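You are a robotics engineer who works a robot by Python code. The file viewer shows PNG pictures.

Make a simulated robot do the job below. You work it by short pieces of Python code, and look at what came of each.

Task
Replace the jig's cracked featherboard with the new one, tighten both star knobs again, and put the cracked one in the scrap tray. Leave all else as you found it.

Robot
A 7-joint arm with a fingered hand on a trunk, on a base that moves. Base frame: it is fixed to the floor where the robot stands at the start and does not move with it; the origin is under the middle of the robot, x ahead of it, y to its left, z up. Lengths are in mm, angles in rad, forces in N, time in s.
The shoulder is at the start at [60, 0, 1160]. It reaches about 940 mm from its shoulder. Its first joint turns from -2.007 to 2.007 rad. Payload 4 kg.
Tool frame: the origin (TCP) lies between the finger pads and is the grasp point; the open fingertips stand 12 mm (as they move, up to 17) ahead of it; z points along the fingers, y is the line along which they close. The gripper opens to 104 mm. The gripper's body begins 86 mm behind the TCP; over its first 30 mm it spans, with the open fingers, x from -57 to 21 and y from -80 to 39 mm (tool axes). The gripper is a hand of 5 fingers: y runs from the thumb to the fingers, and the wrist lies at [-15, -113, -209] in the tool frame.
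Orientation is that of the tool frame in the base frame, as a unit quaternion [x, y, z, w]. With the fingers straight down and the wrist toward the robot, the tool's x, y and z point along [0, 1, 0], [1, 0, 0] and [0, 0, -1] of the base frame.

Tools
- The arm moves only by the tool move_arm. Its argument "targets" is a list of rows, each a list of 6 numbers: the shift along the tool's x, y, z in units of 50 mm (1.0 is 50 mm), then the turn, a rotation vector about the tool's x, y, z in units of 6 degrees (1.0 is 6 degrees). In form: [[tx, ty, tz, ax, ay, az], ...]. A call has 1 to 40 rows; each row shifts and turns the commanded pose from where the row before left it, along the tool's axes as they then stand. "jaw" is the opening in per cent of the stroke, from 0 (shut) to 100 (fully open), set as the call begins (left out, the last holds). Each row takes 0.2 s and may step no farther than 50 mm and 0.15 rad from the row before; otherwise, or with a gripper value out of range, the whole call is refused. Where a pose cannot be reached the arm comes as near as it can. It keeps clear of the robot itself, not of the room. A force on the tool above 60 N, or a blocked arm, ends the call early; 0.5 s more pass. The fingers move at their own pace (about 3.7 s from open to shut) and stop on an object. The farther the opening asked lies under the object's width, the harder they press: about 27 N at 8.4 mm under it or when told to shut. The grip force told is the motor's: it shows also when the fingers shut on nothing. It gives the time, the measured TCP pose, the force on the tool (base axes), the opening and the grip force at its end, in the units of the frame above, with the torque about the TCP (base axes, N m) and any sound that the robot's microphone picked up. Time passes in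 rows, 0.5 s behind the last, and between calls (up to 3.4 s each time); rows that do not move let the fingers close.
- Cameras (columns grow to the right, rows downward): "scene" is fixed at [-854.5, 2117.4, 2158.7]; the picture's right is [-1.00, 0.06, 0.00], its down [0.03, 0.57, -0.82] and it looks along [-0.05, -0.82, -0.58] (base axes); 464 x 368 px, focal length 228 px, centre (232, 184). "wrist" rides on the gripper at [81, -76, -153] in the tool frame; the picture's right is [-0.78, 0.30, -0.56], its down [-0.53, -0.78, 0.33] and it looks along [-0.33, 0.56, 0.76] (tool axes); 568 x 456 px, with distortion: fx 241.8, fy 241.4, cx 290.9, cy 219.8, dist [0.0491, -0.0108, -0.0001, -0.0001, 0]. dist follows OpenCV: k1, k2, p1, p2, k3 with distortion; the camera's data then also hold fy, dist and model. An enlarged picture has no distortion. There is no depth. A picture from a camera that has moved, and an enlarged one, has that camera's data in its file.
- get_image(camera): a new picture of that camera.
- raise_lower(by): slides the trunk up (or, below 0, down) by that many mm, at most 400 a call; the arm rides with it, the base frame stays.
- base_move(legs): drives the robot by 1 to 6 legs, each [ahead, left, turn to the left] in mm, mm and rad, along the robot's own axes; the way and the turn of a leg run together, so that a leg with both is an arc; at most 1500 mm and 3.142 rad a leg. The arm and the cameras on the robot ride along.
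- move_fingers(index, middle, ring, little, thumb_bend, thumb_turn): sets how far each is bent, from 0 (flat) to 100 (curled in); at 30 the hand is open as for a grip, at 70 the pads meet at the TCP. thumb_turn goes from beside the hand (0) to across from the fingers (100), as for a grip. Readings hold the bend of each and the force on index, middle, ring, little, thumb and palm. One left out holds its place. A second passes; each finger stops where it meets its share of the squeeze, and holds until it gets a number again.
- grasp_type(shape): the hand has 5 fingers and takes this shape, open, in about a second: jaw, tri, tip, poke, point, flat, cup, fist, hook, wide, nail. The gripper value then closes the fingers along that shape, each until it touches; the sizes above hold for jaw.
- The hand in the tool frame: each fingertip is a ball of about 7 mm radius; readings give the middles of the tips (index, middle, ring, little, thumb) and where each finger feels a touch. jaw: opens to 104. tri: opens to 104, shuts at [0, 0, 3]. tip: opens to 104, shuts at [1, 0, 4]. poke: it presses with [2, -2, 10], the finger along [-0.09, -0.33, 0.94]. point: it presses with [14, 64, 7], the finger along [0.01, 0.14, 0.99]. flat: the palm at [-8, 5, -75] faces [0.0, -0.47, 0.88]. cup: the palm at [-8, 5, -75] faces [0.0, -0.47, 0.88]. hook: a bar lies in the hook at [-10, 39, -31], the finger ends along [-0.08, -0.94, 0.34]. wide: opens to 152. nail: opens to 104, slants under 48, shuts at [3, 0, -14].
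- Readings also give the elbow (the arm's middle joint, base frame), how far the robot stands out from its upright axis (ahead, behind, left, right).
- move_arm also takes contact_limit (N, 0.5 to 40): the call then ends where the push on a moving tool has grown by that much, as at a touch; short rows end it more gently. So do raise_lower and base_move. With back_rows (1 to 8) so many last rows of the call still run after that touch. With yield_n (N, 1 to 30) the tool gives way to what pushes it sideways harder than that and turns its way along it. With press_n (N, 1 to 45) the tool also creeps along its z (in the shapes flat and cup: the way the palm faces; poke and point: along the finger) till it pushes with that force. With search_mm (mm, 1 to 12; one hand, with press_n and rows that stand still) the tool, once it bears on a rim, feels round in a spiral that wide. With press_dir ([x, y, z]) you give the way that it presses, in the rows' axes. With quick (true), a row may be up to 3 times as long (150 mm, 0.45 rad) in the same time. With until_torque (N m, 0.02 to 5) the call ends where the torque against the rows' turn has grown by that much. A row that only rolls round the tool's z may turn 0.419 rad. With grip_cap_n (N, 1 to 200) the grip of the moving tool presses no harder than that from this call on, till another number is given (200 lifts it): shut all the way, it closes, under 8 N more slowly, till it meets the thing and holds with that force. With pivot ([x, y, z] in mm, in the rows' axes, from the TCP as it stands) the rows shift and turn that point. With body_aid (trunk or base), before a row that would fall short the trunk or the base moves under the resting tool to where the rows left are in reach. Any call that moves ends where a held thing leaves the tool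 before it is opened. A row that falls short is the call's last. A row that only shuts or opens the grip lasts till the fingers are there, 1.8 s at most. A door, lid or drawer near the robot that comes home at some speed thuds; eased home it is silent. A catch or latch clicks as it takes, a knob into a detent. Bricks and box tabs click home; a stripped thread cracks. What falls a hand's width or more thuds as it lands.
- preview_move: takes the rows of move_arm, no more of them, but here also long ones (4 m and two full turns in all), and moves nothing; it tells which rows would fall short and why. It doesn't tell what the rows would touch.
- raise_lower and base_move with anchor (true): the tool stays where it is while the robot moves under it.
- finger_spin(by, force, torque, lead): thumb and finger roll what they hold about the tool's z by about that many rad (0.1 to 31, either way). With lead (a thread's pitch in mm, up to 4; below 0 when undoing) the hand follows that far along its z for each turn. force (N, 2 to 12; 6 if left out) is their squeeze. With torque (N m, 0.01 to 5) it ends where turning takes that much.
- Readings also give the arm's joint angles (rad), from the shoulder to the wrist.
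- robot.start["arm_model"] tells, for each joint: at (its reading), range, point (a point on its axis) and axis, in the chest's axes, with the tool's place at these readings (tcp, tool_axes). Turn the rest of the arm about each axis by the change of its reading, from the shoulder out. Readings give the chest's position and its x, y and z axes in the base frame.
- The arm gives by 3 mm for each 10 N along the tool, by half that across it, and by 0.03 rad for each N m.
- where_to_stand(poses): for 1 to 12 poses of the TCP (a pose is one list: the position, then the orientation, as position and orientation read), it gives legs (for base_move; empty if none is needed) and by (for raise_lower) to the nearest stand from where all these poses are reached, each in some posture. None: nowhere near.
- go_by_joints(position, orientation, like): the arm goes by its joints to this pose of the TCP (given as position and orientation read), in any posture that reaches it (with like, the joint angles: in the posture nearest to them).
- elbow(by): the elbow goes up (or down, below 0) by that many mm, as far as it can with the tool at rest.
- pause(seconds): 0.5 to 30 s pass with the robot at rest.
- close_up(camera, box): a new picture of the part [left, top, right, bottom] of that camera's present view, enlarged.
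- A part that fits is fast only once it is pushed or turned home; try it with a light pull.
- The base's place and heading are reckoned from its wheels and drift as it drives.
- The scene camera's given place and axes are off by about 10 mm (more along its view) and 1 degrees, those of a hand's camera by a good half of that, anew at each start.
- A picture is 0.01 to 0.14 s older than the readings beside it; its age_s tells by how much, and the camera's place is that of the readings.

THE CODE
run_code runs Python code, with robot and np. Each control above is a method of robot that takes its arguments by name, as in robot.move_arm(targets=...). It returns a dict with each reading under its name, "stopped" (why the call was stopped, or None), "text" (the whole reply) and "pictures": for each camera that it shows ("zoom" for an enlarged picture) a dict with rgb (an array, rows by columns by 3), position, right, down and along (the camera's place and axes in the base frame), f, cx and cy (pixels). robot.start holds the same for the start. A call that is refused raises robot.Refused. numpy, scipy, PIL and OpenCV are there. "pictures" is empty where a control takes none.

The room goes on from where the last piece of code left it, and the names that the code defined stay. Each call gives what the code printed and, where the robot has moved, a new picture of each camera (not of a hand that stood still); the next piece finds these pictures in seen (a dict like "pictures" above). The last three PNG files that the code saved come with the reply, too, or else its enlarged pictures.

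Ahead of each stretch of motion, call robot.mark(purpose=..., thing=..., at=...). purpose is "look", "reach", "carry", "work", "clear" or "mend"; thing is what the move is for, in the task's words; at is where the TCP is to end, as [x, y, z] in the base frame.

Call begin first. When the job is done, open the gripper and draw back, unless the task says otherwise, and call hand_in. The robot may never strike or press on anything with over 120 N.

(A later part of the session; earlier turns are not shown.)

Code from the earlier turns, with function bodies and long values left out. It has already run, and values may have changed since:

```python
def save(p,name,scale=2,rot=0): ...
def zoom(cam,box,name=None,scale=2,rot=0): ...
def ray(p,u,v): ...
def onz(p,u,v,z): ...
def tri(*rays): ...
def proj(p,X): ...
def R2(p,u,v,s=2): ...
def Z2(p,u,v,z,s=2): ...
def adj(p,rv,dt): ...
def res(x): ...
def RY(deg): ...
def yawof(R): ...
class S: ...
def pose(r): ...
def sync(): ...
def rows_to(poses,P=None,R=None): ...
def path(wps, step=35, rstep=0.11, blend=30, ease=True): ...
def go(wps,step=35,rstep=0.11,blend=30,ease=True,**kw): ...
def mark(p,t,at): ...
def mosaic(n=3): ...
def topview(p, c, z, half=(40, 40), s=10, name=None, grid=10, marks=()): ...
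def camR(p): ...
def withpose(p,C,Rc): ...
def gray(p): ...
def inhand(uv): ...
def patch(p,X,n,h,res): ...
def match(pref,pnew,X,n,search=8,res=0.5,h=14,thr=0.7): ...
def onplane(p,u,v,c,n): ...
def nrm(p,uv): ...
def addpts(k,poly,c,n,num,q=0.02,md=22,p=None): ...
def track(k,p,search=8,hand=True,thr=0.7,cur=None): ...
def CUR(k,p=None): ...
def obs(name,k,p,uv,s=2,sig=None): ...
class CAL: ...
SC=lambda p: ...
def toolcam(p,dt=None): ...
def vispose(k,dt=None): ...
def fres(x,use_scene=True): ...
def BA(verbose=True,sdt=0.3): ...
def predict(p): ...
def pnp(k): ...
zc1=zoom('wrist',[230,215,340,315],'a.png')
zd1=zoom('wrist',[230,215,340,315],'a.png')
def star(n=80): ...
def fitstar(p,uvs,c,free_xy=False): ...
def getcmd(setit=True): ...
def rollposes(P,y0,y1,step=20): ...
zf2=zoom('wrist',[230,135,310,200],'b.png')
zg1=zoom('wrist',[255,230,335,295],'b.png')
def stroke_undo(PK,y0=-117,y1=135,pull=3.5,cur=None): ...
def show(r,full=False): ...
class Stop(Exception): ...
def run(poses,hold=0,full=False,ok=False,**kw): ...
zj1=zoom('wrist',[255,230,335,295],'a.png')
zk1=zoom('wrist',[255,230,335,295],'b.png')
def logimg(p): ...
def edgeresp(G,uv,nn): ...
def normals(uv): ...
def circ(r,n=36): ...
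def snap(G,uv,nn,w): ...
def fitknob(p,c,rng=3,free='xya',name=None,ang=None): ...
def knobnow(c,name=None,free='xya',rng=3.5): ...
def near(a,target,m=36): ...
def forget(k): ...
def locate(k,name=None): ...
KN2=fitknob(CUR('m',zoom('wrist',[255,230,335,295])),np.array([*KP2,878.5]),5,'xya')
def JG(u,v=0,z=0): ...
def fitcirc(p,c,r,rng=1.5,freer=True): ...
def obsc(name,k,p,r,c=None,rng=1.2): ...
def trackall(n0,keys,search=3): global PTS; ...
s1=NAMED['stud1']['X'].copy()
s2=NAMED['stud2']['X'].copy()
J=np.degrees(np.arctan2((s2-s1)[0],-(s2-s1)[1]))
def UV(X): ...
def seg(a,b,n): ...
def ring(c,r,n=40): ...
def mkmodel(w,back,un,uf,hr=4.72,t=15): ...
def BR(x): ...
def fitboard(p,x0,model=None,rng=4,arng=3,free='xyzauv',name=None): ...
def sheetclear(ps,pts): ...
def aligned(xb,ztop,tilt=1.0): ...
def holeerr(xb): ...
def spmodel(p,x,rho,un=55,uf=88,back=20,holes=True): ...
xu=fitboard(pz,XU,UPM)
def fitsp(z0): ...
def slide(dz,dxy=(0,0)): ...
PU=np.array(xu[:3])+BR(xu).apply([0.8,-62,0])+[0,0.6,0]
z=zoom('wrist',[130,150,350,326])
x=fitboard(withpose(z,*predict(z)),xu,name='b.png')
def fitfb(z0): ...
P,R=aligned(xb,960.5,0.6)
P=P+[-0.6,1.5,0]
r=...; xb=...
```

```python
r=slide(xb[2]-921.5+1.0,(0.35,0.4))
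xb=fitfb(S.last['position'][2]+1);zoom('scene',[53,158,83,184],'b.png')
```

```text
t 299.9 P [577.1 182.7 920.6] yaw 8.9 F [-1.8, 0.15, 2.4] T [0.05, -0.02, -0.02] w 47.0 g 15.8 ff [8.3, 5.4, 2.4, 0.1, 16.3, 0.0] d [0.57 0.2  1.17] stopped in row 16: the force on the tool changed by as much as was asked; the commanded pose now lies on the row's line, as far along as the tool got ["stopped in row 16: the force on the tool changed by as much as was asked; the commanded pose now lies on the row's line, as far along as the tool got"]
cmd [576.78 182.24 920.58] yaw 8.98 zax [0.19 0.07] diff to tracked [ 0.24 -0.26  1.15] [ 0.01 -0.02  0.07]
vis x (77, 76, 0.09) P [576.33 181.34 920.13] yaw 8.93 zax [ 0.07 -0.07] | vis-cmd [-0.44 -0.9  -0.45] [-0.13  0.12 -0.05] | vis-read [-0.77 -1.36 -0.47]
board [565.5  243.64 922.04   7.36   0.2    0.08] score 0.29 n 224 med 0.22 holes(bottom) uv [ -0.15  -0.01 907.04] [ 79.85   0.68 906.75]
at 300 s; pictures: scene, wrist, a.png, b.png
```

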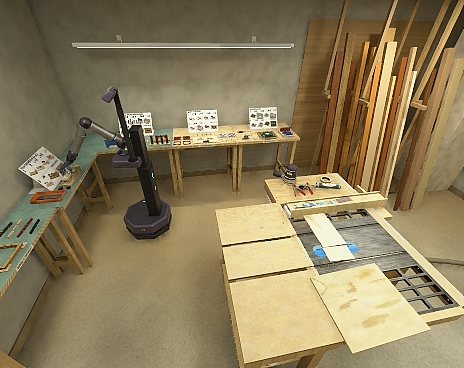

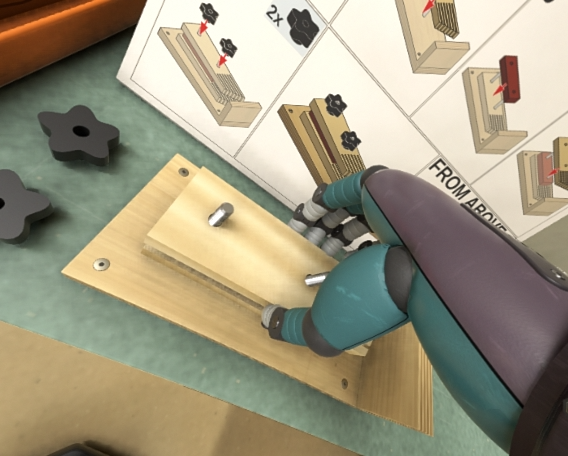

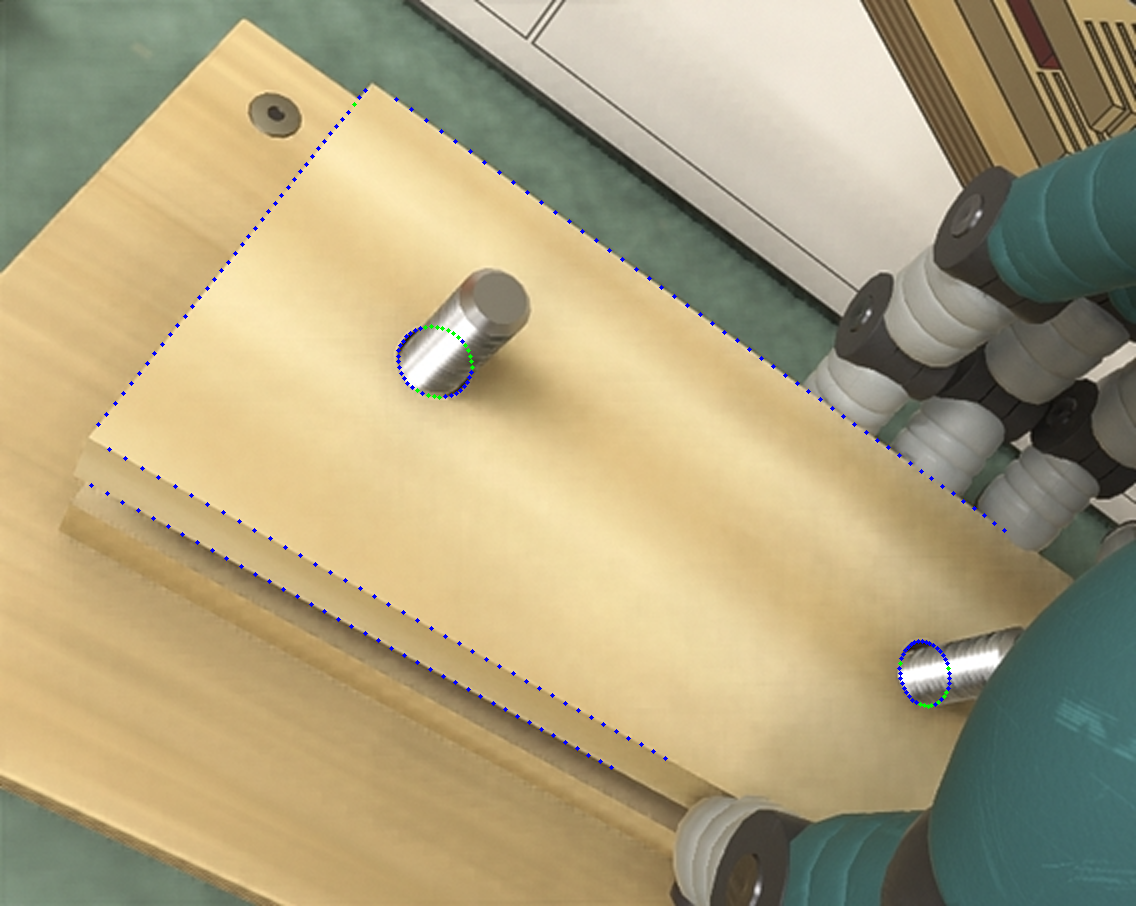

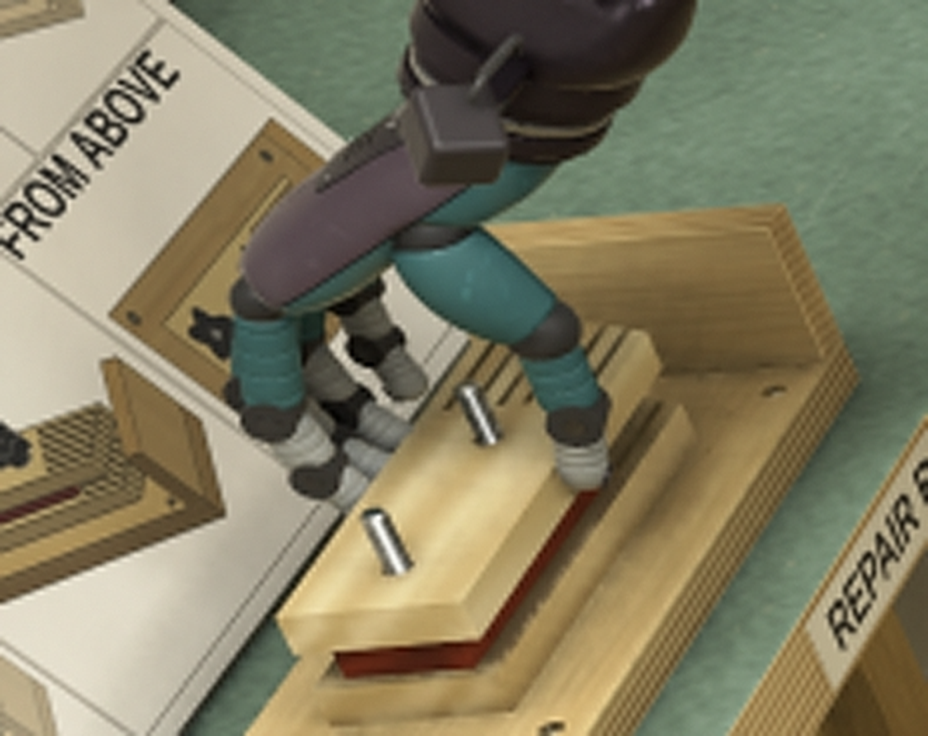

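```python
mark('clear','upper featherboard',JG(62,0,970))
r=run([],hold=1,jaw=68);assert r['grip_force']<1
YK=KN2[3]+36
mark('reach','second star knob',[KN2[0],KN2[1],876])
r=go([([S.P[0],S.P[1],972],RY(12)),([KN2[0],KN2[1]+0.8,968],RY(YK-6)),([KN2[0],KN2[1]+0.8,945],RY(YK))],step=30,rstep=0.13,blend=22)
r=robot.grasp_type(shape='tip');show(r)
r=go([([KN2[0],KN2[1]+0.8,912],RY(YK))],step=6,jaw=49)
locate('y');z=zoom('wrist',[225,235,315,310]);KN2b=fitknob(CUR('y',z),KN2[:3],3,'xya','a.png');zoom('scene',[40,158,83,196],'b.png');print(r['fingertips'])
```

```text
t 301.2 P [577.1 182.7 920.5] yaw 8.9 F [-0.16, -0.16, 0.13] T [-0.01, 0.04, -0.01] w 73.1 g 0.1 ff [0.1, 0.0, 0.0, 0.0, 0.0, 0.0] d [ 0.32  0.46 -0.08]  
t 304.1 P [515.5 332.3 944.8] yaw 66.9 F [0.9, -0.9, 0.0] T [0.03, -0.01, 0.02] w 73.5 g 0.1 ff [0.0, 0.1, 0.1, 0.1, 0.0, 0.1] d [ 0.19 -1.03 -0.2 ]  
t 305.0 P [515.5 332.4 944.9] yaw 66.9 F [-0.6, -0.5, -0.9] T [-0.02, -0.01, 0.0] w 94.2 g 0.0 ff [0.0, 0.0, 0.1, 0.1, 0.1, 0.0] d [ 0.19 -0.93 -0.1 ]  
t 307.1 P [515.  331.7 913. ] yaw 66.9 F [-0.2, 0.1, -0.5] T [0.0, -0.01, 0.0] w 50.5 g 0.0 ff [0.0, 0.1, 0.0, 0.0, 0.1, 0.0] d [-0.31 -1.63  1.  ]  
vis y (15, 15, 0.34) P [514.92 331.95 912.14] yaw 66.73 zax [-0.1  -0.43] | vis-cmd [-0.38 -1.38  0.14] [-0.43  0.1  -0.34] | vis-read [-0.08  0.25 -0.86]
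knob [515.39 332.47 878.5   30.9    0.     0.  ] score 0.31 n 113 med 0.27
[[0.1, 31.7, 4.5], [-9.4, -3.9, -47.0], [-25.3, -7.5, -55.2], [-35.6, -7.8, -61.9], [0.7, -32.9, 3.5]]
at 307 s; pictures: scene, wrist, a.png, b.png
```

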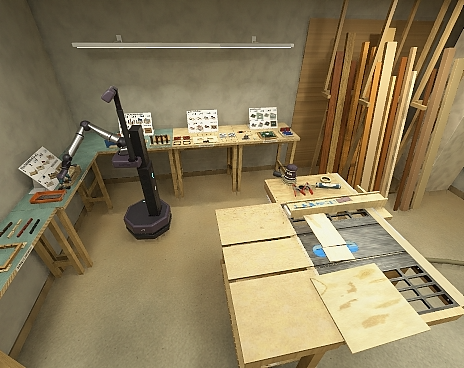

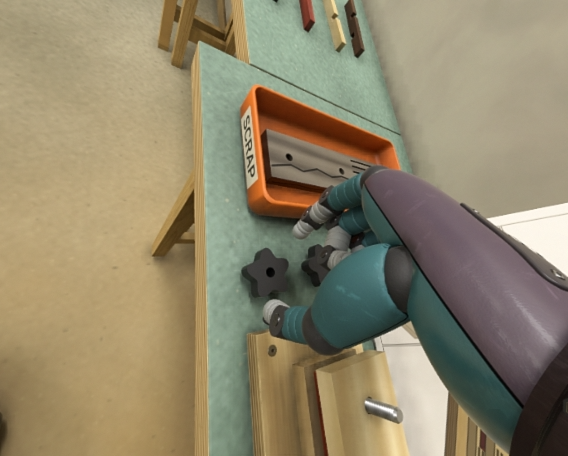

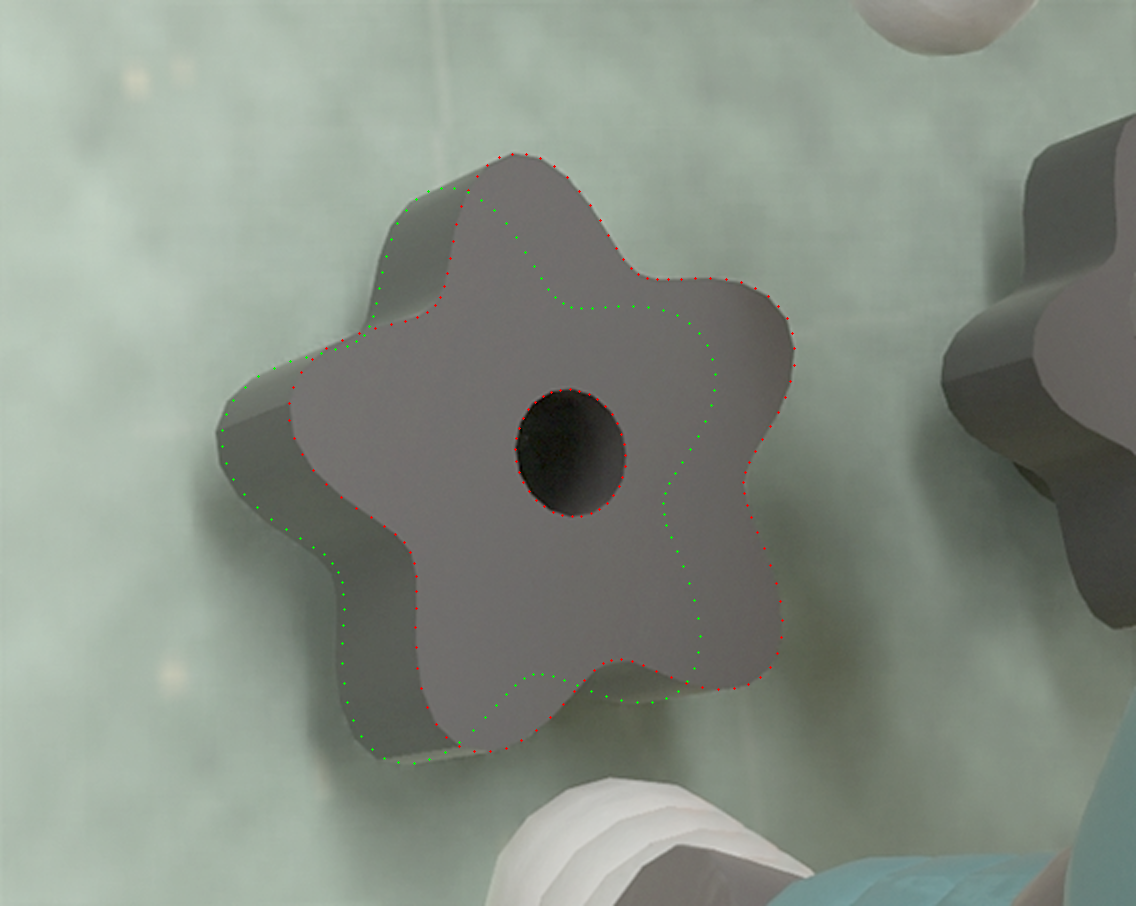

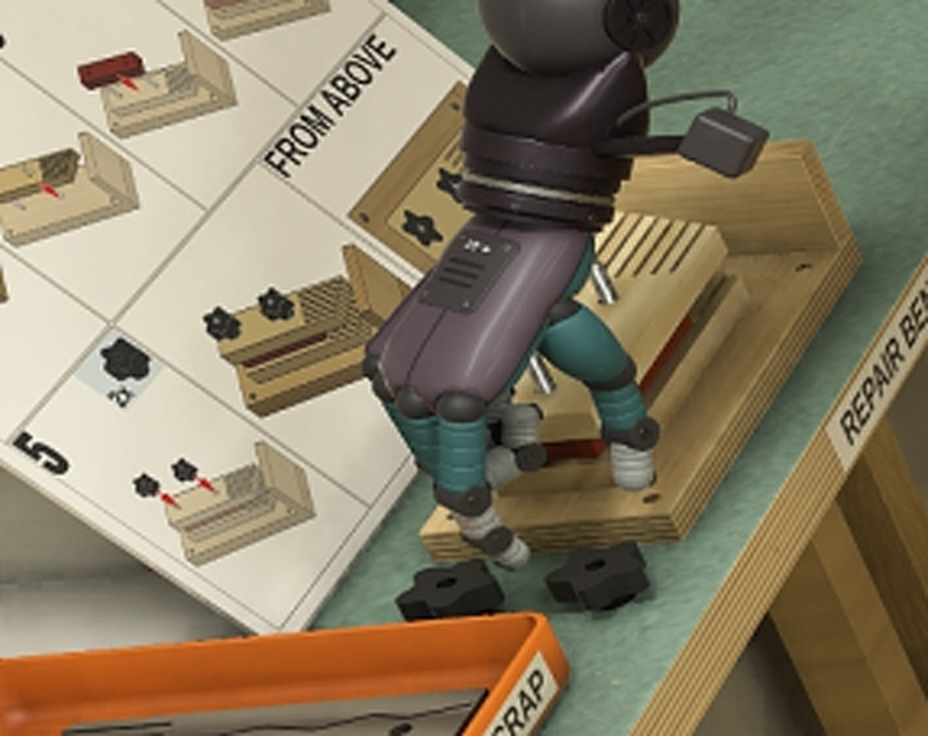

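```python
d=RY(YK).apply([0,-1.8,0])
r=go([([515.39+0.4+d[0],332.47+1.3+d[1],876.2],RY(YK+0.2))],step=14)
assert abs(r['ft_force'][2])<2
r=run([],hold=3,jaw=0,grip_cap_n=10);print(r['touch'],r['fingertips'])
locate('y');z=zoom('wrist',[255,230,335,295]);x=fitknob(CUR('y',z),KN2[:3],4,'xyzauv','a.png')
P,R=S.V;print('in hand',R.inv().apply(x[:3]-P))
```

```text
t 308.5 P [515.2 331.5 875.4] yaw 67.3 F [0.2, 0.4, -0.1] T [0.01, 0.01, 0.01] w 50.5 g 0.0 ff [0.0, 0.1, 0.0, 0.1, 0.0, 0.1] d [ 0.11 -0.61 -0.8 ]  
t 310.5 P [515.  331.4 875.1] yaw 67.3 F [-0.09, 0.06, -0.03] T [0.02, -0.01, 0.0] w 32.6 g 9.8 ff [8.4, 0.0, 0.0, 0.0, 8.5, 0.0] d [-0.09 -0.71 -1.1 ]  
[[0.8, 17.0, 4.9], None, None, None, [0.9, -19.0, 3.7]] [[0.3, 21.2, 4.2], [-8.7, -3.5, -56.3], [-24.5, -6.0, -63.5], [-35.6, -6.4, -69.1], [0.0, -24.5, 3.5]]
vis y (7, 7, 0.24) P [514.62 330.73 875.55] yaw 67.12 zax [-0.15 -0.81] | vis-cmd [-0.47 -1.39 -0.65] [-0.81  0.15 -0.14] | vis-read [-0.38 -0.67  0.45]
knob [514.95 333.19 879.86  31.13  -0.13   0.21] score 0.27 n 110 med 0.28
in hand [ 0.63  2.34 -4.35]
at 311 s; pictures: scene, wrist, a.png
```

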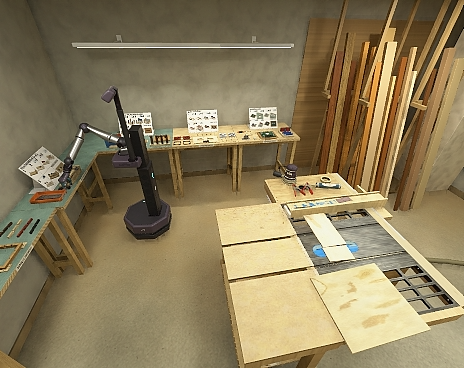

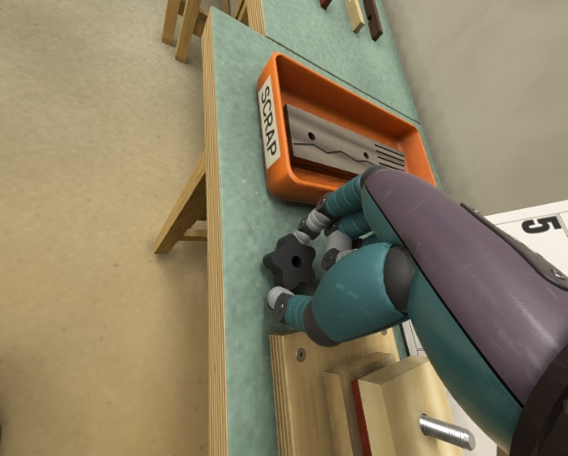

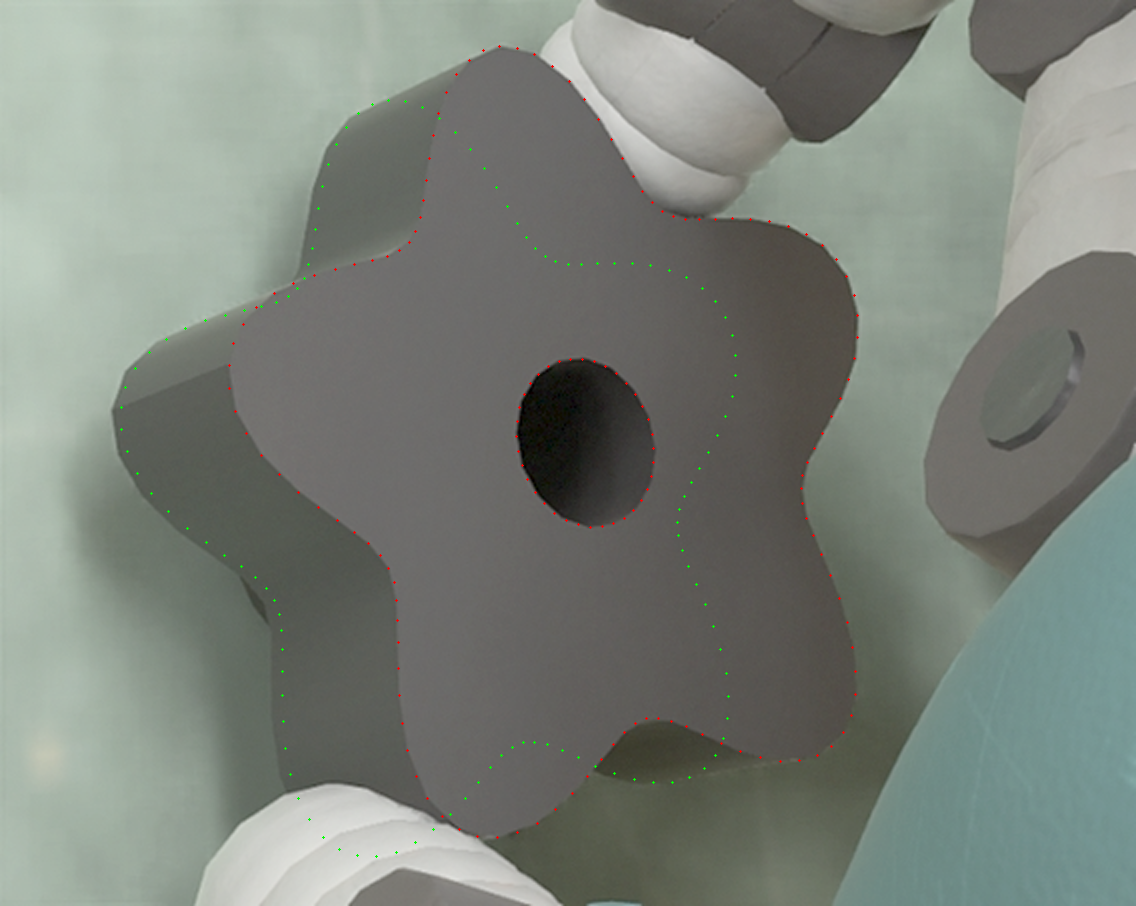

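```python
dz=[]
for p,c in((CUR('k',zk1),[*s2[:2],941.5]),(CUR('d',zd1),[*s1[:2],941.5]),(CUR('c',zc1),[*s1[:2],941.5]),(CUR('f',zf2),[*s2[:2],941.5]),(CUR('j',zj1),[577,344.5,878.45]),(CUR('g',zg1),[*s1[:2],943.63])):
    x_=fitknob(p,np.array(c),2,'xyzauv');dz.append(x_[:3]-c)
print(np.array(dz))
mark('carry','second star knob',[*s2[:2],944])
R=RY(138);off=R.apply([0.3,2.9,0])
r=go([([S.P[0],S.P[1],930],RY(72)),([520,322,975],RY(82)),([s2[0]-off[0],s2[1]-off[1]+0.4,976],RY(135)),([s2[0]-off[0],s2[1]-off[1]+0.4,966],R)],step=25,rstep=0.12,blend=25);print(r['touch'])
locate('y');z=zoom('wrist',[250,228,335,296]);x=fitknob(CUR('y',z),np.array([*s2[:2],969]),4,'xyzauv','a.png')
```

```text
knob [574.92 164.07 941.05  60.81   0.01   0.32] score 0.34 n 117 med 0.26
knob [565.58 243.48 941.16  60.94   0.2   -0.1 ] score 0.40 n 118 med 0.25
knob [565.67 243.4  940.99  60.89  -0.01  -0.06] score 0.40 n 119 med 0.25
knob [575.11 164.07 941.33  60.76   0.13   0.15] score 0.36 n 115 med 0.27
knob [576.63 344.38 879.04  41.34   0.44   0.28] score 0.28 n 111 med 0.46
knob [565.58 243.81 943.14  22.31   0.06   0.  ] score 0.33 n 118 med 0.31
[[-0.16 -0.01 -0.45]
 [ 0.08 -0.07 -0.34]
 [ 0.17 -0.14 -0.51]
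 [ 0.03 -0.01 -0.17]
 [-0.37 -0.12  0.59]
 [ 0.08  0.26 -0.49]]
t 314.1 P [576.9 162.5 966.2] yaw 137.9 F [0.1, -0.4, 0.0] T [-0.02, 0.02, -0.02] w 32.6 g 9.8 ff [8.4, 0.1, 0.1, 0.0, 8.3, 0.0] d [-0.53 -0.26  0.2 ]  
[[-0.4, 17.2, 3.1], None, None, None, [0.9, -18.8, 2.9]]
vis y (46, 46, 0.1) P [577.3  161.8  965.52] yaw 137.79 zax [-0.01 -0.15] | vis-cmd [-0.13 -0.96 -0.48] [-0.15  0.01 -0.21] | vis-read [ 0.4  -0.7  -0.68]
knob [575.09 163.32 969.36  29.73   0.21   0.75] score 0.45 n 119 med 0.44
at 314 s; pictures: scene, wrist, a.png
```

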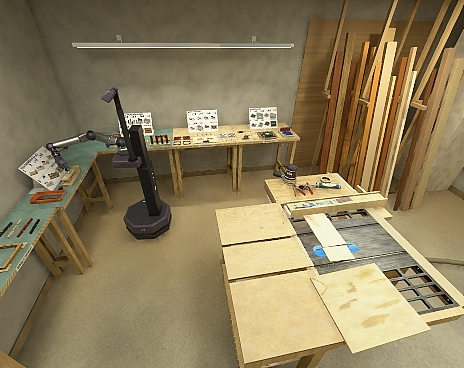

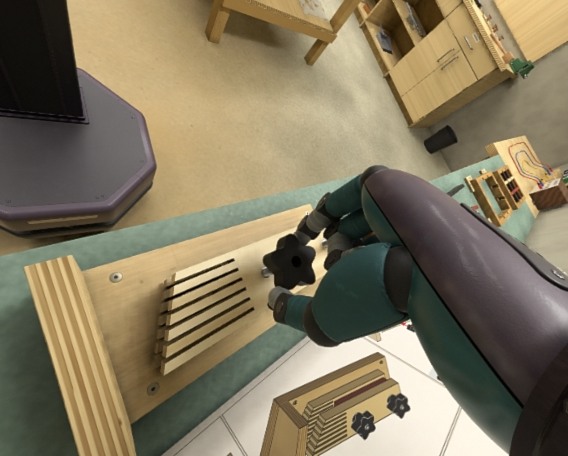

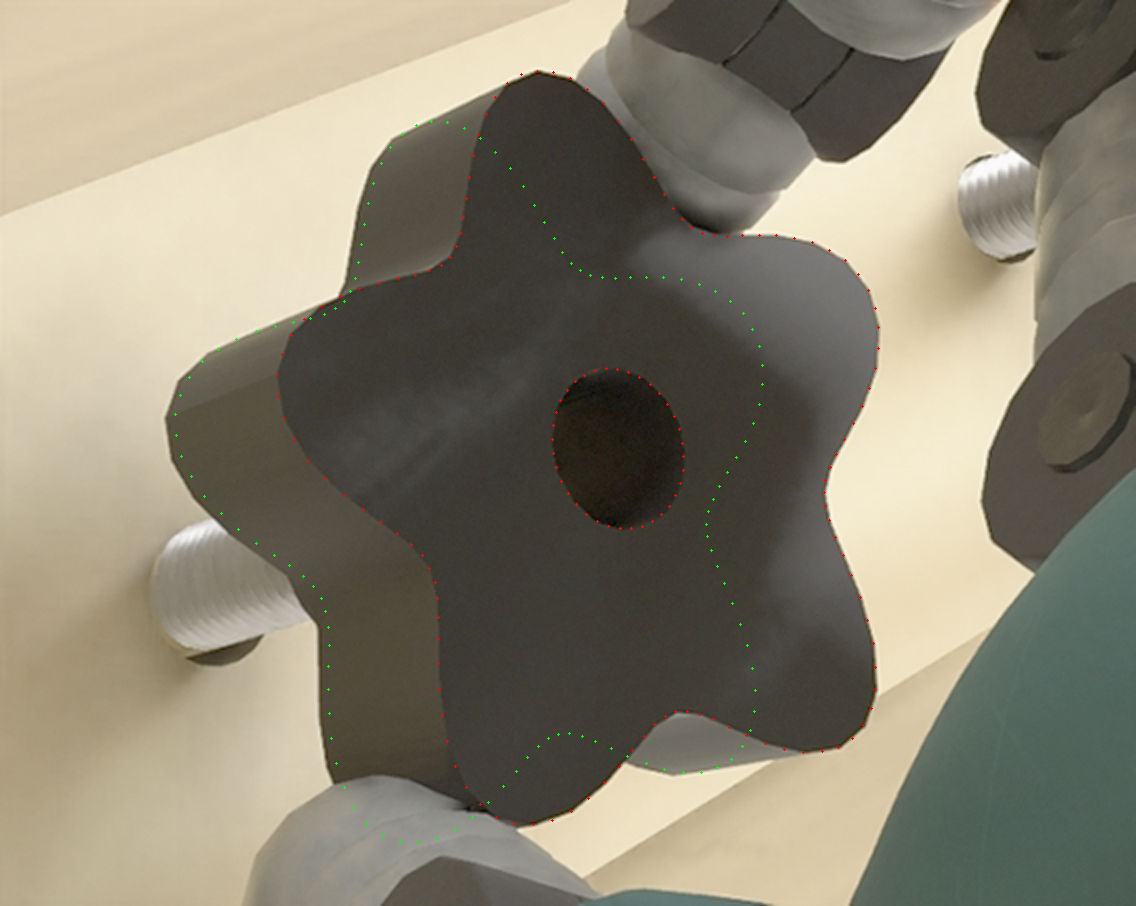

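```python
def fitkn(s,z0,name='a.png'):
    locate('y');z=zoom('wrist',[250,228,335,296]);S.z=z;x=fitknob(CUR('y',z),np.array([*s[:2],z0]),3,'xyzauv',name)
    e=s[:2]-(BR(x).apply([0,0,-20])+x[:3])[:2];print('bore error',e);return x,e
r=go([(S.P+[0.2,0.6,-4.5],S.R)],step=2.5,ease=False)
x,e=fitkn(s2,964.8)
if np.linalg.norm(e)<0.9:
    P0=S.P+[*(e*0.7),0]
    r=run([(P0-[0,0,q],S.R) for q in (1,2,3,4,6,9,12,14,15.5,17,18,19,20,21)],contact_limit=3.5,ok=True);print(r['touch'])
    if r['stopped']: getcmd()
    x,e=fitkn(s2,S.last['position'][2]+3.5)
```

```text
t 314.8 P [577.4 162.8 962.5] yaw 137.9 F [-0.1, 0.8, -0.6] T [-0.02, -0.01, 0.0] w 32.6 g 9.4 ff [8.5, 0.0, 0.0, 0.0, 8.4, 0.1] d [-0.23 -0.56  1.  ]  
vis y (45, 43, 0.13) P [577.57 161.94 961.95] yaw 137.75 zax [ 0.11 -0.2 ] | vis-cmd [-0.06 -1.42  0.45] [-0.2  -0.11 -0.25] | vis-read [ 0.17 -0.86 -0.55]
knob [575.15 163.36 965.63  28.48   0.02   0.79] score 0.36 n 117 med 0.28
bore error [0.2  0.72]
t 318.6 P [577.7 163.6 942.3] yaw 137.8 F [-0.5, 1.4, 0.4] T [-0.02, -0.01, 0.0] w 32.2 g 10.4 ff [10.0, 0.0, 0.0, 0.0, 8.5, 0.0] d [-0.07 -0.26  1.8 ] stopped in row 14: the force on the tool changed by as much as was asked; the commanded pose now lies on the row's line, as far along as the tool got ["stopped in row 14: the force on the tool changed by as much as was asked; the commanded pose now lies on the row's line, as far along as the tool got"]
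[[0.0, 16.5, 4.4], None, None, None, [0.8, -18.3, 2.8]]
cmd [577.51 163.28 942.53] yaw 138.01 zax [-0.   -0.03] diff to tracked [-0.26 -0.58  2.03] [-0.03  0.    0.01]
vis y (39, 39, 0.1) P [577.79 162.42 941.89] yaw 137.74 zax [ 0.09 -0.2 ] | vis-cmd [ 0.28 -0.87 -0.64] [-0.17 -0.09 -0.27] | vis-read [ 0.09 -1.18 -0.41]
knob [575.1  164.41 945.82  28.32   0.24  -0.09] score 0.34 n 116 med 0.27
bore error [-0.06 -0.42]
at 319 s; pictures: scene, wrist, a.png
```

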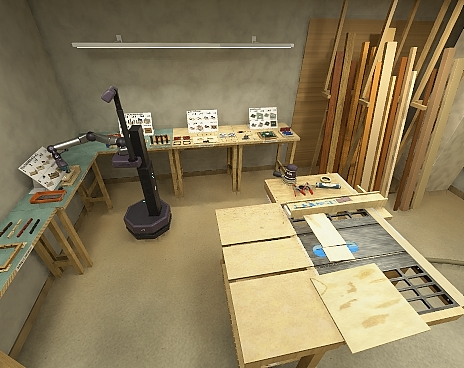

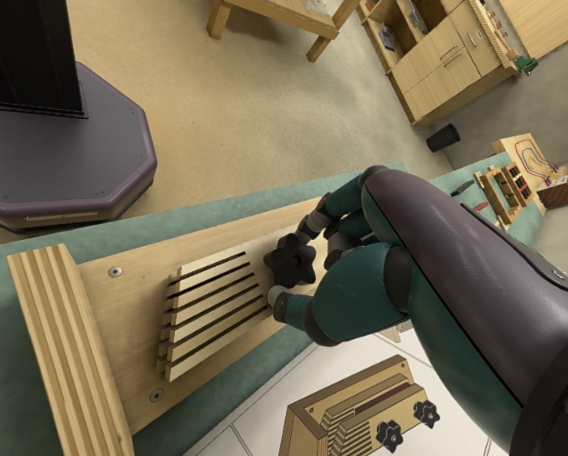

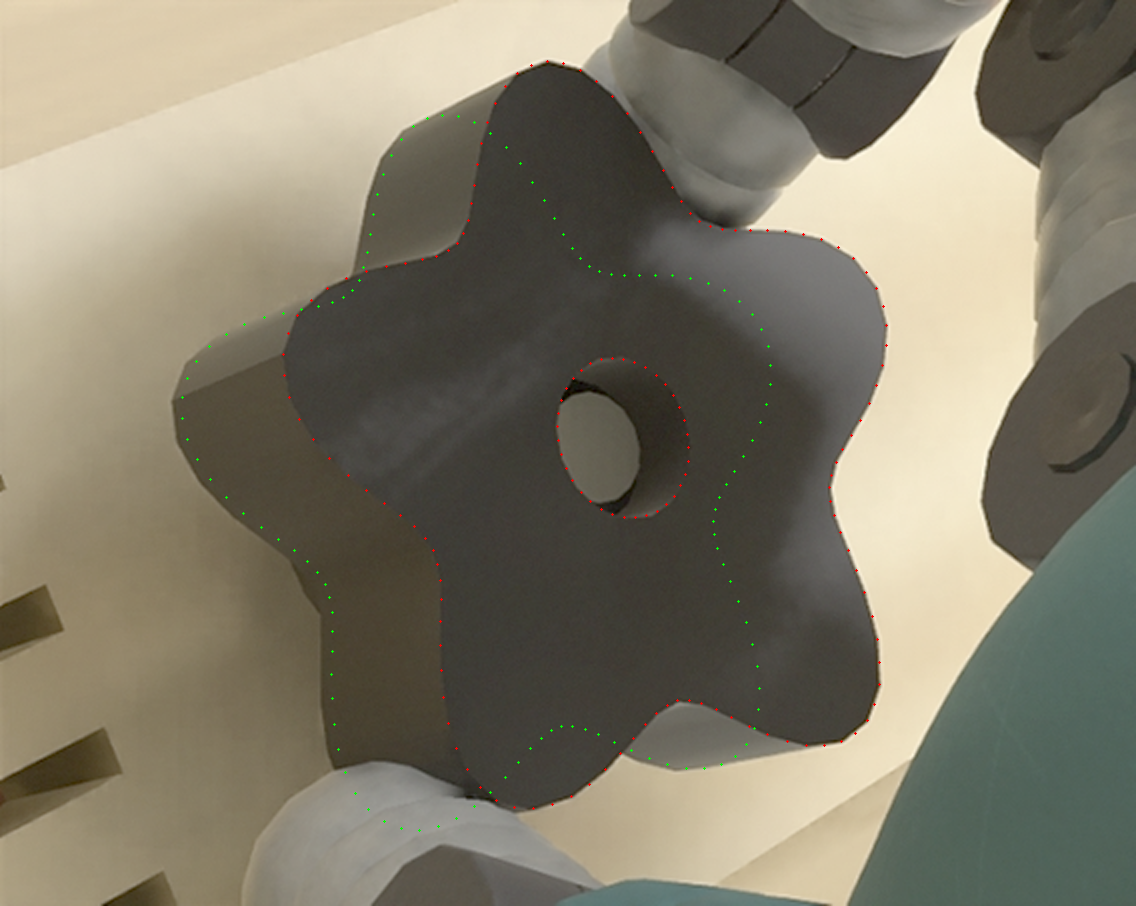

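```python
def firststroke(s,x,y1=-117):
    Pv,Rv=S.V;off=Rv.inv().apply(np.array([*s[:2],Pv[2]])-Pv)*[1,1,0];y0=yawof(S.R)
    C=S.P+S.R.apply(off);Cm=np.array([s[0]+0.1,s[1]+0.5,C[2]]);ps=[]
    n=int(np.ceil((y0-y1)/8.0));w=np.array([0.3,0.7]+[1]*(n-1)+[0.5]);ys=y0+(y1-y0)*np.cumsum(w)/w.sum()
    for i,y in enumerate(ys):
        a=min(1,(y0-y)/120);c=C+(Cm-C)*a-[0,0,1.0*min(1,(i+1)/2)+(y0-y)/360*1.25]
        ps.append((c-RY(y).apply(off),RY(y)))
    r=run(ps,until_torque=0.25,ok=True);print(r['touch'])
    if r['stopped']: getcmd()
    return r
mark('work','second star knob',[*s2[:2],939.5])
ang=x[3];r=firststroke(s2,x)
x,e=fitkn(s2,945)
```

```text
t 325.8 P [575.4 168.6 942.2] yaw -116.8 F [0.8, -1.1, -0.4] T [-0.03, 0.01, 0.03] w 32.7 g 10.0 ff [10.3, 0.0, 0.0, 0.0, 8.4, 0.0] d [-0.66  0.96  1.56]  
[[0.3, 17.8, 4.0], None, None, None, [0.6, -17.9, 3.1]]
vis y (81, 71, 0.11) P [575.71 167.55 941.14] yaw -116.68 zax [ 0.01 -0.23] | vis-cmd [-0.35 -0.08  0.5 ] [-0.23 -0.01  0.32] | vis-read [ 0.31 -1.05 -1.06]
knob [574.83 164.09 945.28  64.36   0.09   0.54] score 0.25 n 107 med 0.28
bore error [ 0.43 -0.04]
at 326 s; pictures: scene, wrist, a.png
```

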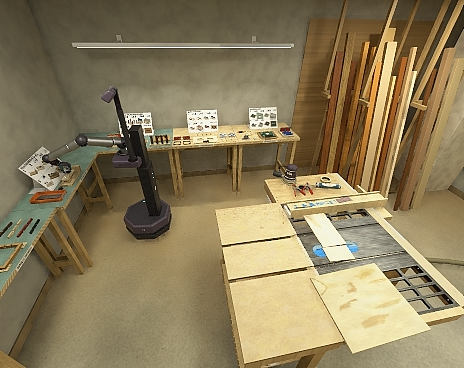

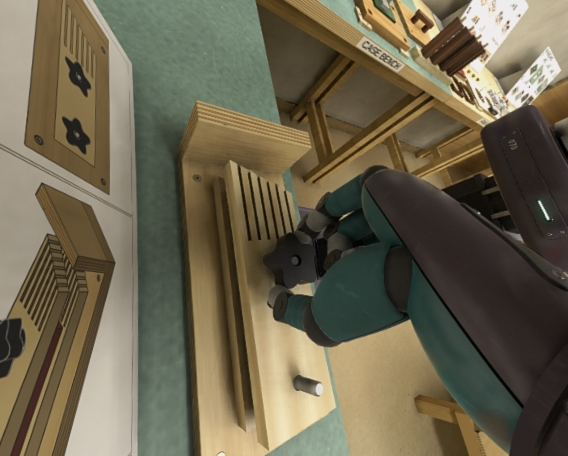

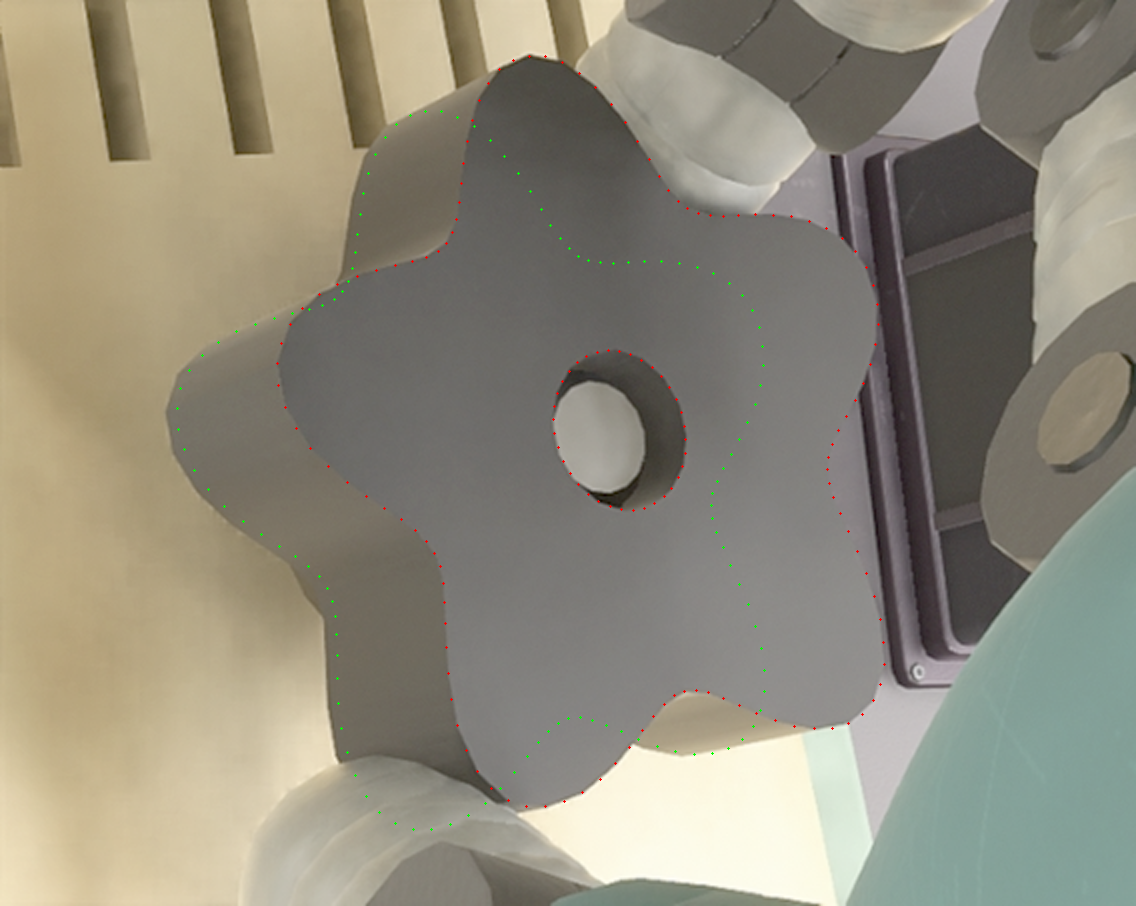

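```python
def regrip(s,ztop,cap=12,target=135,m=36,shift=0):
    PK=np.array([s[0]+0.15,s[1]+0.4,ztop-2.2]);cur=yawof(S.R)
    run([(PK,RY(cur))],jaw=54)
    x=knobnow([*s[:2],ztop]);y0=near(x[3]+shift,target,m)
    run(rollposes(PK,cur,y0,20))
    r=run([],hold=1,jaw=0,grip_cap_n=cap)
    return PK,y0,x[3]
def stroke_in(s,tot,y1=-117):
    PK,y0,a=regrip(s,946.4-tot/360*1.25)
    r=run(rollposes(PK,y0,y1,16),until_torque=0.25,ok=True);print(r['touch'])
    if r['stopped']: getcmd()
    x=knobnow([*s[:2],PK[2]+1.4]);d=near(a-x[3],y0-yawof(pose(r)[1]),72);print('turned',d,'total',tot+d)
    return r,tot+d
tot=252.0
for i in range(4):
    r,tot=stroke_in(s2,tot)
    if r['stopped']: break
x,e=fitkn(s2,942)
```

```text
t 326.7 P [575.4 165.  944.7] yaw -116.8 F [-0.3, 0.8, 1.2] T [-0.01, -0.01, 0.01] w 51.0 g 0.1 ff [0.1, 0.0, 0.0, 0.0, 0.0, 0.0] d [0.18 0.52 1.38]  
knob [576.32 162.67 945.52  64.     0.     0.  ] score 0.30 n 115 med 0.50
t 330.8 P [574.  164.6 943.1] yaw 135.9 F [0.4, 0.0, -0.7] T [-0.01, 0.02, 0.02] w 56.4 g 0.0 ff [0.0, 0.0, 0.0, 0.0, 0.0, 0.0] d [-1.22  0.12 -0.22]  
t 333.1 P [574.  164.6 943.3] yaw 135.9 F [-0.17, 0.56, -0.05] T [-0.01, 0.0, 0.04] w 32.5 g 5.4 ff [5.0, 0.0, 0.1, 0.0, 4.0, 0.0] d [-1.22  0.12 -0.02]  
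t 337.7 P [574.2 164.9 942.4] yaw -117.1 F [-0.8, -0.9, 0.0] T [0.03, -0.01, 0.05] w 31.5 g 11.5 ff [10.4, 0.0, 0.0, 0.0, 10.7, 0.0] d [-1.02  0.42 -0.92]  
[[1.2, 21.1, 4.3], None, None, None, [1.8, -14.2, 3.3]]
knob [576.16 165.39 944.72  28.26   0.     0.  ] score 0.27 n 89 med 0.75
turned 251.73386575006444 total 503.7338657500644
t 339.4 P [575.3 164.  941.2] yaw -117.3 F [0.5, -0.9, -0.6] T [-0.01, 0.01, -0.02] w 56.2 g 0.1 ff [0.0, 0.0, 0.0, 0.0, 0.1, 0.1] d [ 0.08 -0.48 -1.25]  
knob [576.22 163.66 944.65  27.5    0.     0.  ] score 0.35 n 110 med 0.50
t 343.4 P [574.5 164.4 942.7] yaw 135.3 F [-0.1, -0.1, -0.2] T [0.05, 0.0, -0.02] w 56.4 g 0.2 ff [0.2, 0.1, 0.0, 0.0, 0.1, 0.0] d [-0.72 -0.08  0.25]  
t 345.6 P [574.8 164.3 942.4] yaw 135.3 F [0.18, -0.05, 0.13] T [0.03, -0.03, 0.01] w 28.5 g 12.0 ff [11.1, 0.0, 0.0, 0.1, 12.0, 0.1] d [-0.42 -0.18 -0.05]  
t 350.0 P [573.2 164.9 942.3] yaw -117.2 F [0.9, 1.9, -0.8] T [0.03, -0.02, 0.07] w 28.1 g 12.4 ff [11.4, 0.0, 0.0, 0.0, 12.0, 0.1] d [-2.02  0.42 -0.15]  
[[-1.5, 14.9, 4.0], None, None, None, [-1.5, -20.3, 2.2]]
knob [575.87 164.11 943.85  65.58   0.     0.  ] score 0.32 n 107 med 0.46
turned 249.91675868094936 total 753.6506244310137
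t 351.7 P [574.7 165.4 942.3] yaw -117.2 F [-0.4, 0.9, -0.6] T [-0.01, -0.04, 0.0] w 55.9 g 0.1 ff [0.0, 0.0, 0.0, 0.0, 0.0, 0.0] d [-0.52  0.92  0.72]  
knob [576.95 165.79 943.78  65.18   0.     0.  ] score 0.29 n 91 med 0.79
t 355.9 P [575.2 165.7 942.2] yaw 136.9 F [-1.3, -0.1, -0.3] T [-0.02, -0.03, -0.02] w 56.2 g 0.1 ff [0.0, 0.0, 0.1, 0.1, 0.0, 0.1] d [-0.02  1.22  0.62]  
t 358.2 P [575.2 165.1 942.4] yaw 136.8 F [0.03, 0.41, -0.09] T [-0.02, -0.01, 0.06] w 33.5 g 6.0 ff [4.3, 0.0, 0.1, 0.1, 4.0, 0.1] d [-0.02  0.62  0.82]  
t 363.3 P [574.7 165.9 941.9] yaw -117.2 F [-1.1, -0.5, -1.8] T [0.05, -0.01, 0.05] w 31.9 g 11.9 ff [10.1, 0.0, 0.0, 0.0, 11.7, 0.1] d [-0.52  1.42  0.32]  
[[1.5, 21.5, 3.2], None, None, None, [1.1, -15.0, 3.5]]
knob [576.22 164.   942.98  30.43   0.     0.  ] score 0.31 n 105 med 0.48
turned 250.75279117914872 total 1004.4034156101625
t 365.3 P [576.5 164.5 942.2] yaw -117.2 F [0.0, 0.9, 0.1] T [0.02, -0.01, -0.02] w 57.5 g 0.1 ff [0.0, 0.0, 0.0, 0.0, 0.1, 0.0] d [1.28 0.02 1.49]  
knob [574.49 164.44 942.91  29.53   0.     0.  ] score 0.34 n 116 med 0.50
t 369.4 P [574.  164.2 941. ] yaw 137.6 F [-0.5, 0.5, -0.2] T [0.0, -0.01, 0.0] w 57.5 g 0.0 ff [0.0, 0.0, 0.1, 0.0, 0.1, 0.1] d [-1.22 -0.28  0.29]  
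t 371.4 P [574.2 164.2 940.7] yaw 137.5 F [0.06, 0.15, 0.24] T [0.0, -0.04, -0.02] w 28.0 g 8.4 ff [7.8, 0.0, 0.1, 0.1, 7.6, 0.0] d [-1.02 -0.28 -0.01]  
t 376.1 P [574.3 165.2 942.2] yaw -117.2 F [1.1, -2.2, -0.7] T [-0.03, 0.01, 0.08] w 27.8 g 8.2 ff [8.3, 0.0, 0.1, 0.1, 5.0, 0.0] d [-0.92  0.72  1.49]  
[[-1.2, 14.8, 4.1], None, None, None, [-1.7, -20.8, 2.8]]
knob [576.95 164.98 942.11  65.7    0.     0.  ] score 0.31 n 107 med 0.58
turned 251.82877552249937 total 1256.232191132662
vis y (81, 71, 0.11) P [575.04 164.18 940.35] yaw -117.15 zax [0.03 0.14] | vis-cmd [-0.19 -0.3  -0.36] [ 0.14 -0.03 -0.15] | vis-read [ 0.74 -1.02 -1.85]
knob [574.9  164.06 941.67  65.62  -0.12   0.31] score 0.31 n 113 med 0.42
bore error [0.28 0.06]
at 376 s; pictures: scene, wrist, a.png
```

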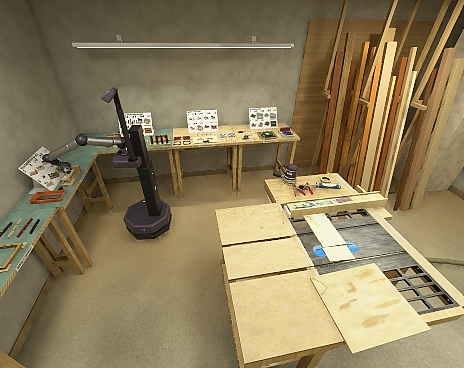

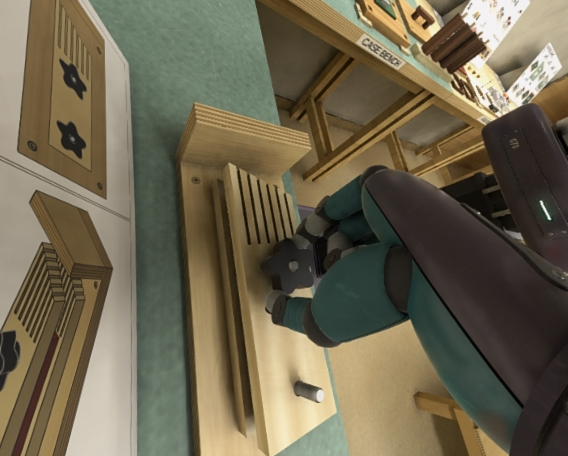

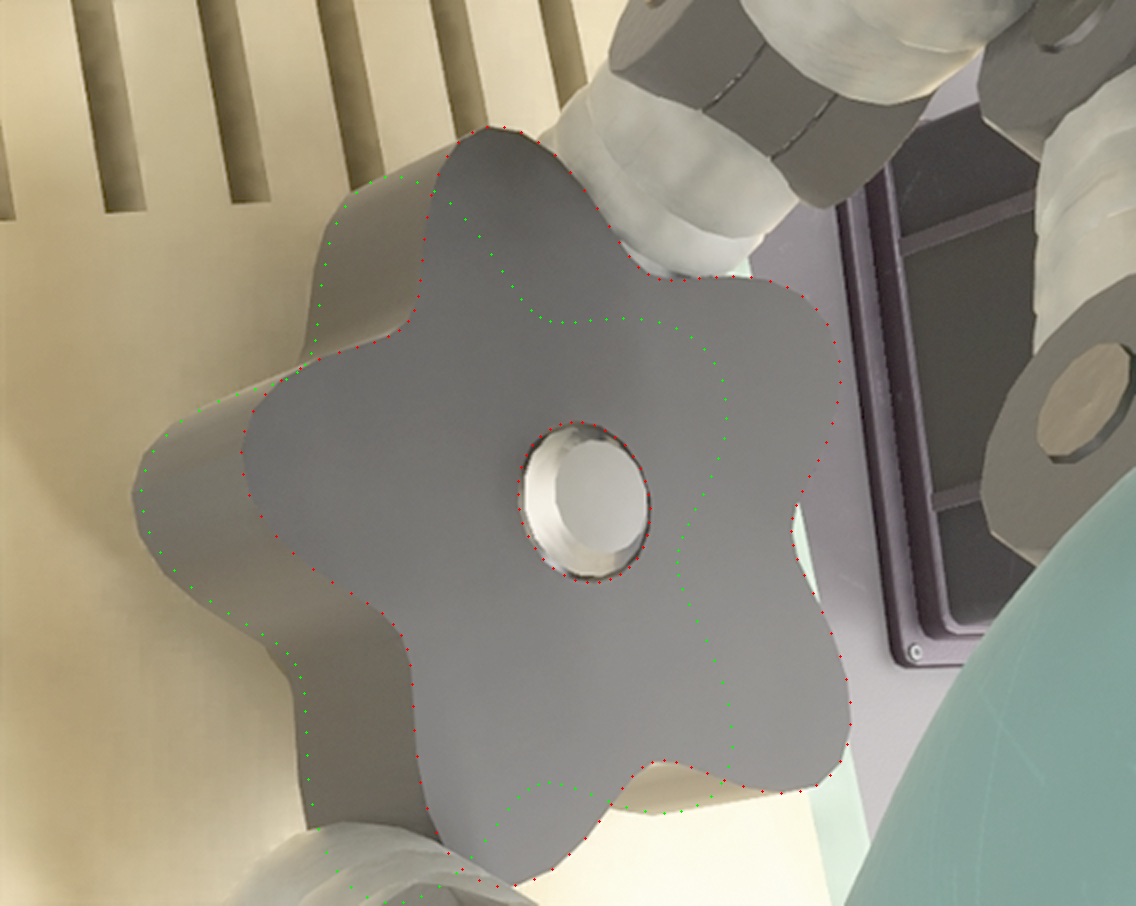

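```python
PK,y0,a=regrip(s2,941.6,cap=25)
ys=[y0-q for q in (4,12,24,38,52,66,80,94,106,116,124)]+list(np.arange(y0-130,-120,-4.5))[:29]
r=run([(PK,RY(y)) for y in ys],until_torque=0.2,ok=True,full=True)
if r['stopped']: getcmd()
x,e=fitkn(s2,941.2);d=near(a-x[3],y0-yawof(pose(r)[1]),72);print(d,tot+d)
```

```text
t 377.0 P [575.1 165.3 938.6] yaw -117.1 F [0.9, -0.3, 0.1] T [0.0, -0.02, -0.03] w 56.3 g 0.1 ff [0.0, 0.0, 0.0, 0.0, 0.0, 0.1] d [-0.12  0.82 -0.8 ]  
knob [576.16 164.7  941.6   64.82   0.     0.  ] score 0.29 n 112 med 0.46
t 381.1 P [575.6 164.5 941.2] yaw 136.4 F [-0.4, 0.2, -0.5] T [0.0, 0.01, 0.01] w 57.2 g 0.0 ff [0.0, 0.1, 0.0, 0.0, 0.1, 0.0] d [0.38 0.02 1.8 ]  
t 383.4 P [574.6 165.3 941.8] yaw 136.4 F [-0.58, 0.71, -0.07] T [0.03, 0.05, -0.05] w 29.7 g 24.0 ff [21.5, 0.0, 0.0, 0.1, 22.8, 0.1] d [-0.62  0.82  2.4 ]  
clock: 391.5
position: [573.6, 164.2, 939.4]
orientation: [0.998, -0.067, -0.002, 0.003]
ft_force: [-0.5, -0.9, -0.2]
wrist_torque: [0.01, 0.02, 0.16]
width: 27.0
grip_force: 25.2
shape: tip
bend: [57.0, 100.0, 100.0, 100.0, 59.0, 99.0]
finger forces: [24.3, 0.0, 0.0, 0.1, 25.0, 0.0]
fingertips: [[-1.4, 23.4, 3.2], [-7.4, -2.7, -58.8], [-24.9, -3.5, -65.9], [-36.6, -5.8, -71.0], [4.6, -19.2, 2.5]]
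touch: [[-2.0, 19.4, 3.7], -, -, -, [2.6, -14.8, 1.7]]
joint angles: [-0.841, 1.11, -0.661, 1.169, 0.035, 1.337, 2.087]
elbow: [267.5, 234.7, 1315.6]
joints allow a turn about the tool's z of: [1.222, -5.411]
trunk travel left (down, up): [-740.0, 250.0]
robot x, y, heading: [1.3, -2.5, 0.003]
stands out: [629.0, 276.0, 342.0, 276.0]
chest position: [2.4, 1.9, 1160.2]
chest axes: [[1.0, 0.0, -0.0017], [0.0, 1.0, -0.0018], [0.0017, 0.0018, 1.0]]
stopped in row 36: the torque grew by the amount asked; the commanded pose is now the measured one
cmd [573.83 164.09 939.66] yaw -97.80 zax [-0.09 -0.22] diff to tracked [-1.4  -0.39  0.26] [-0.2   0.13 21.38]
vis y (84, 73, 0.1) P [574.46 164.02 938.92] yaw -97.99 zax [-0.28 -0.29] | vis-cmd [ 0.63 -0.07 -0.74] [-0.08  0.18 -0.19] | vis-read [ 0.86 -0.18 -0.48]
knob [575.04 164.01 941.01  38.59   0.24   0.09] score 0.36 n 102 med 0.35
bore error [ 0.07 -0.01]
242.23490365139537 1498.4670947840573
at 391 s; pictures: scene, wrist, a.png
```

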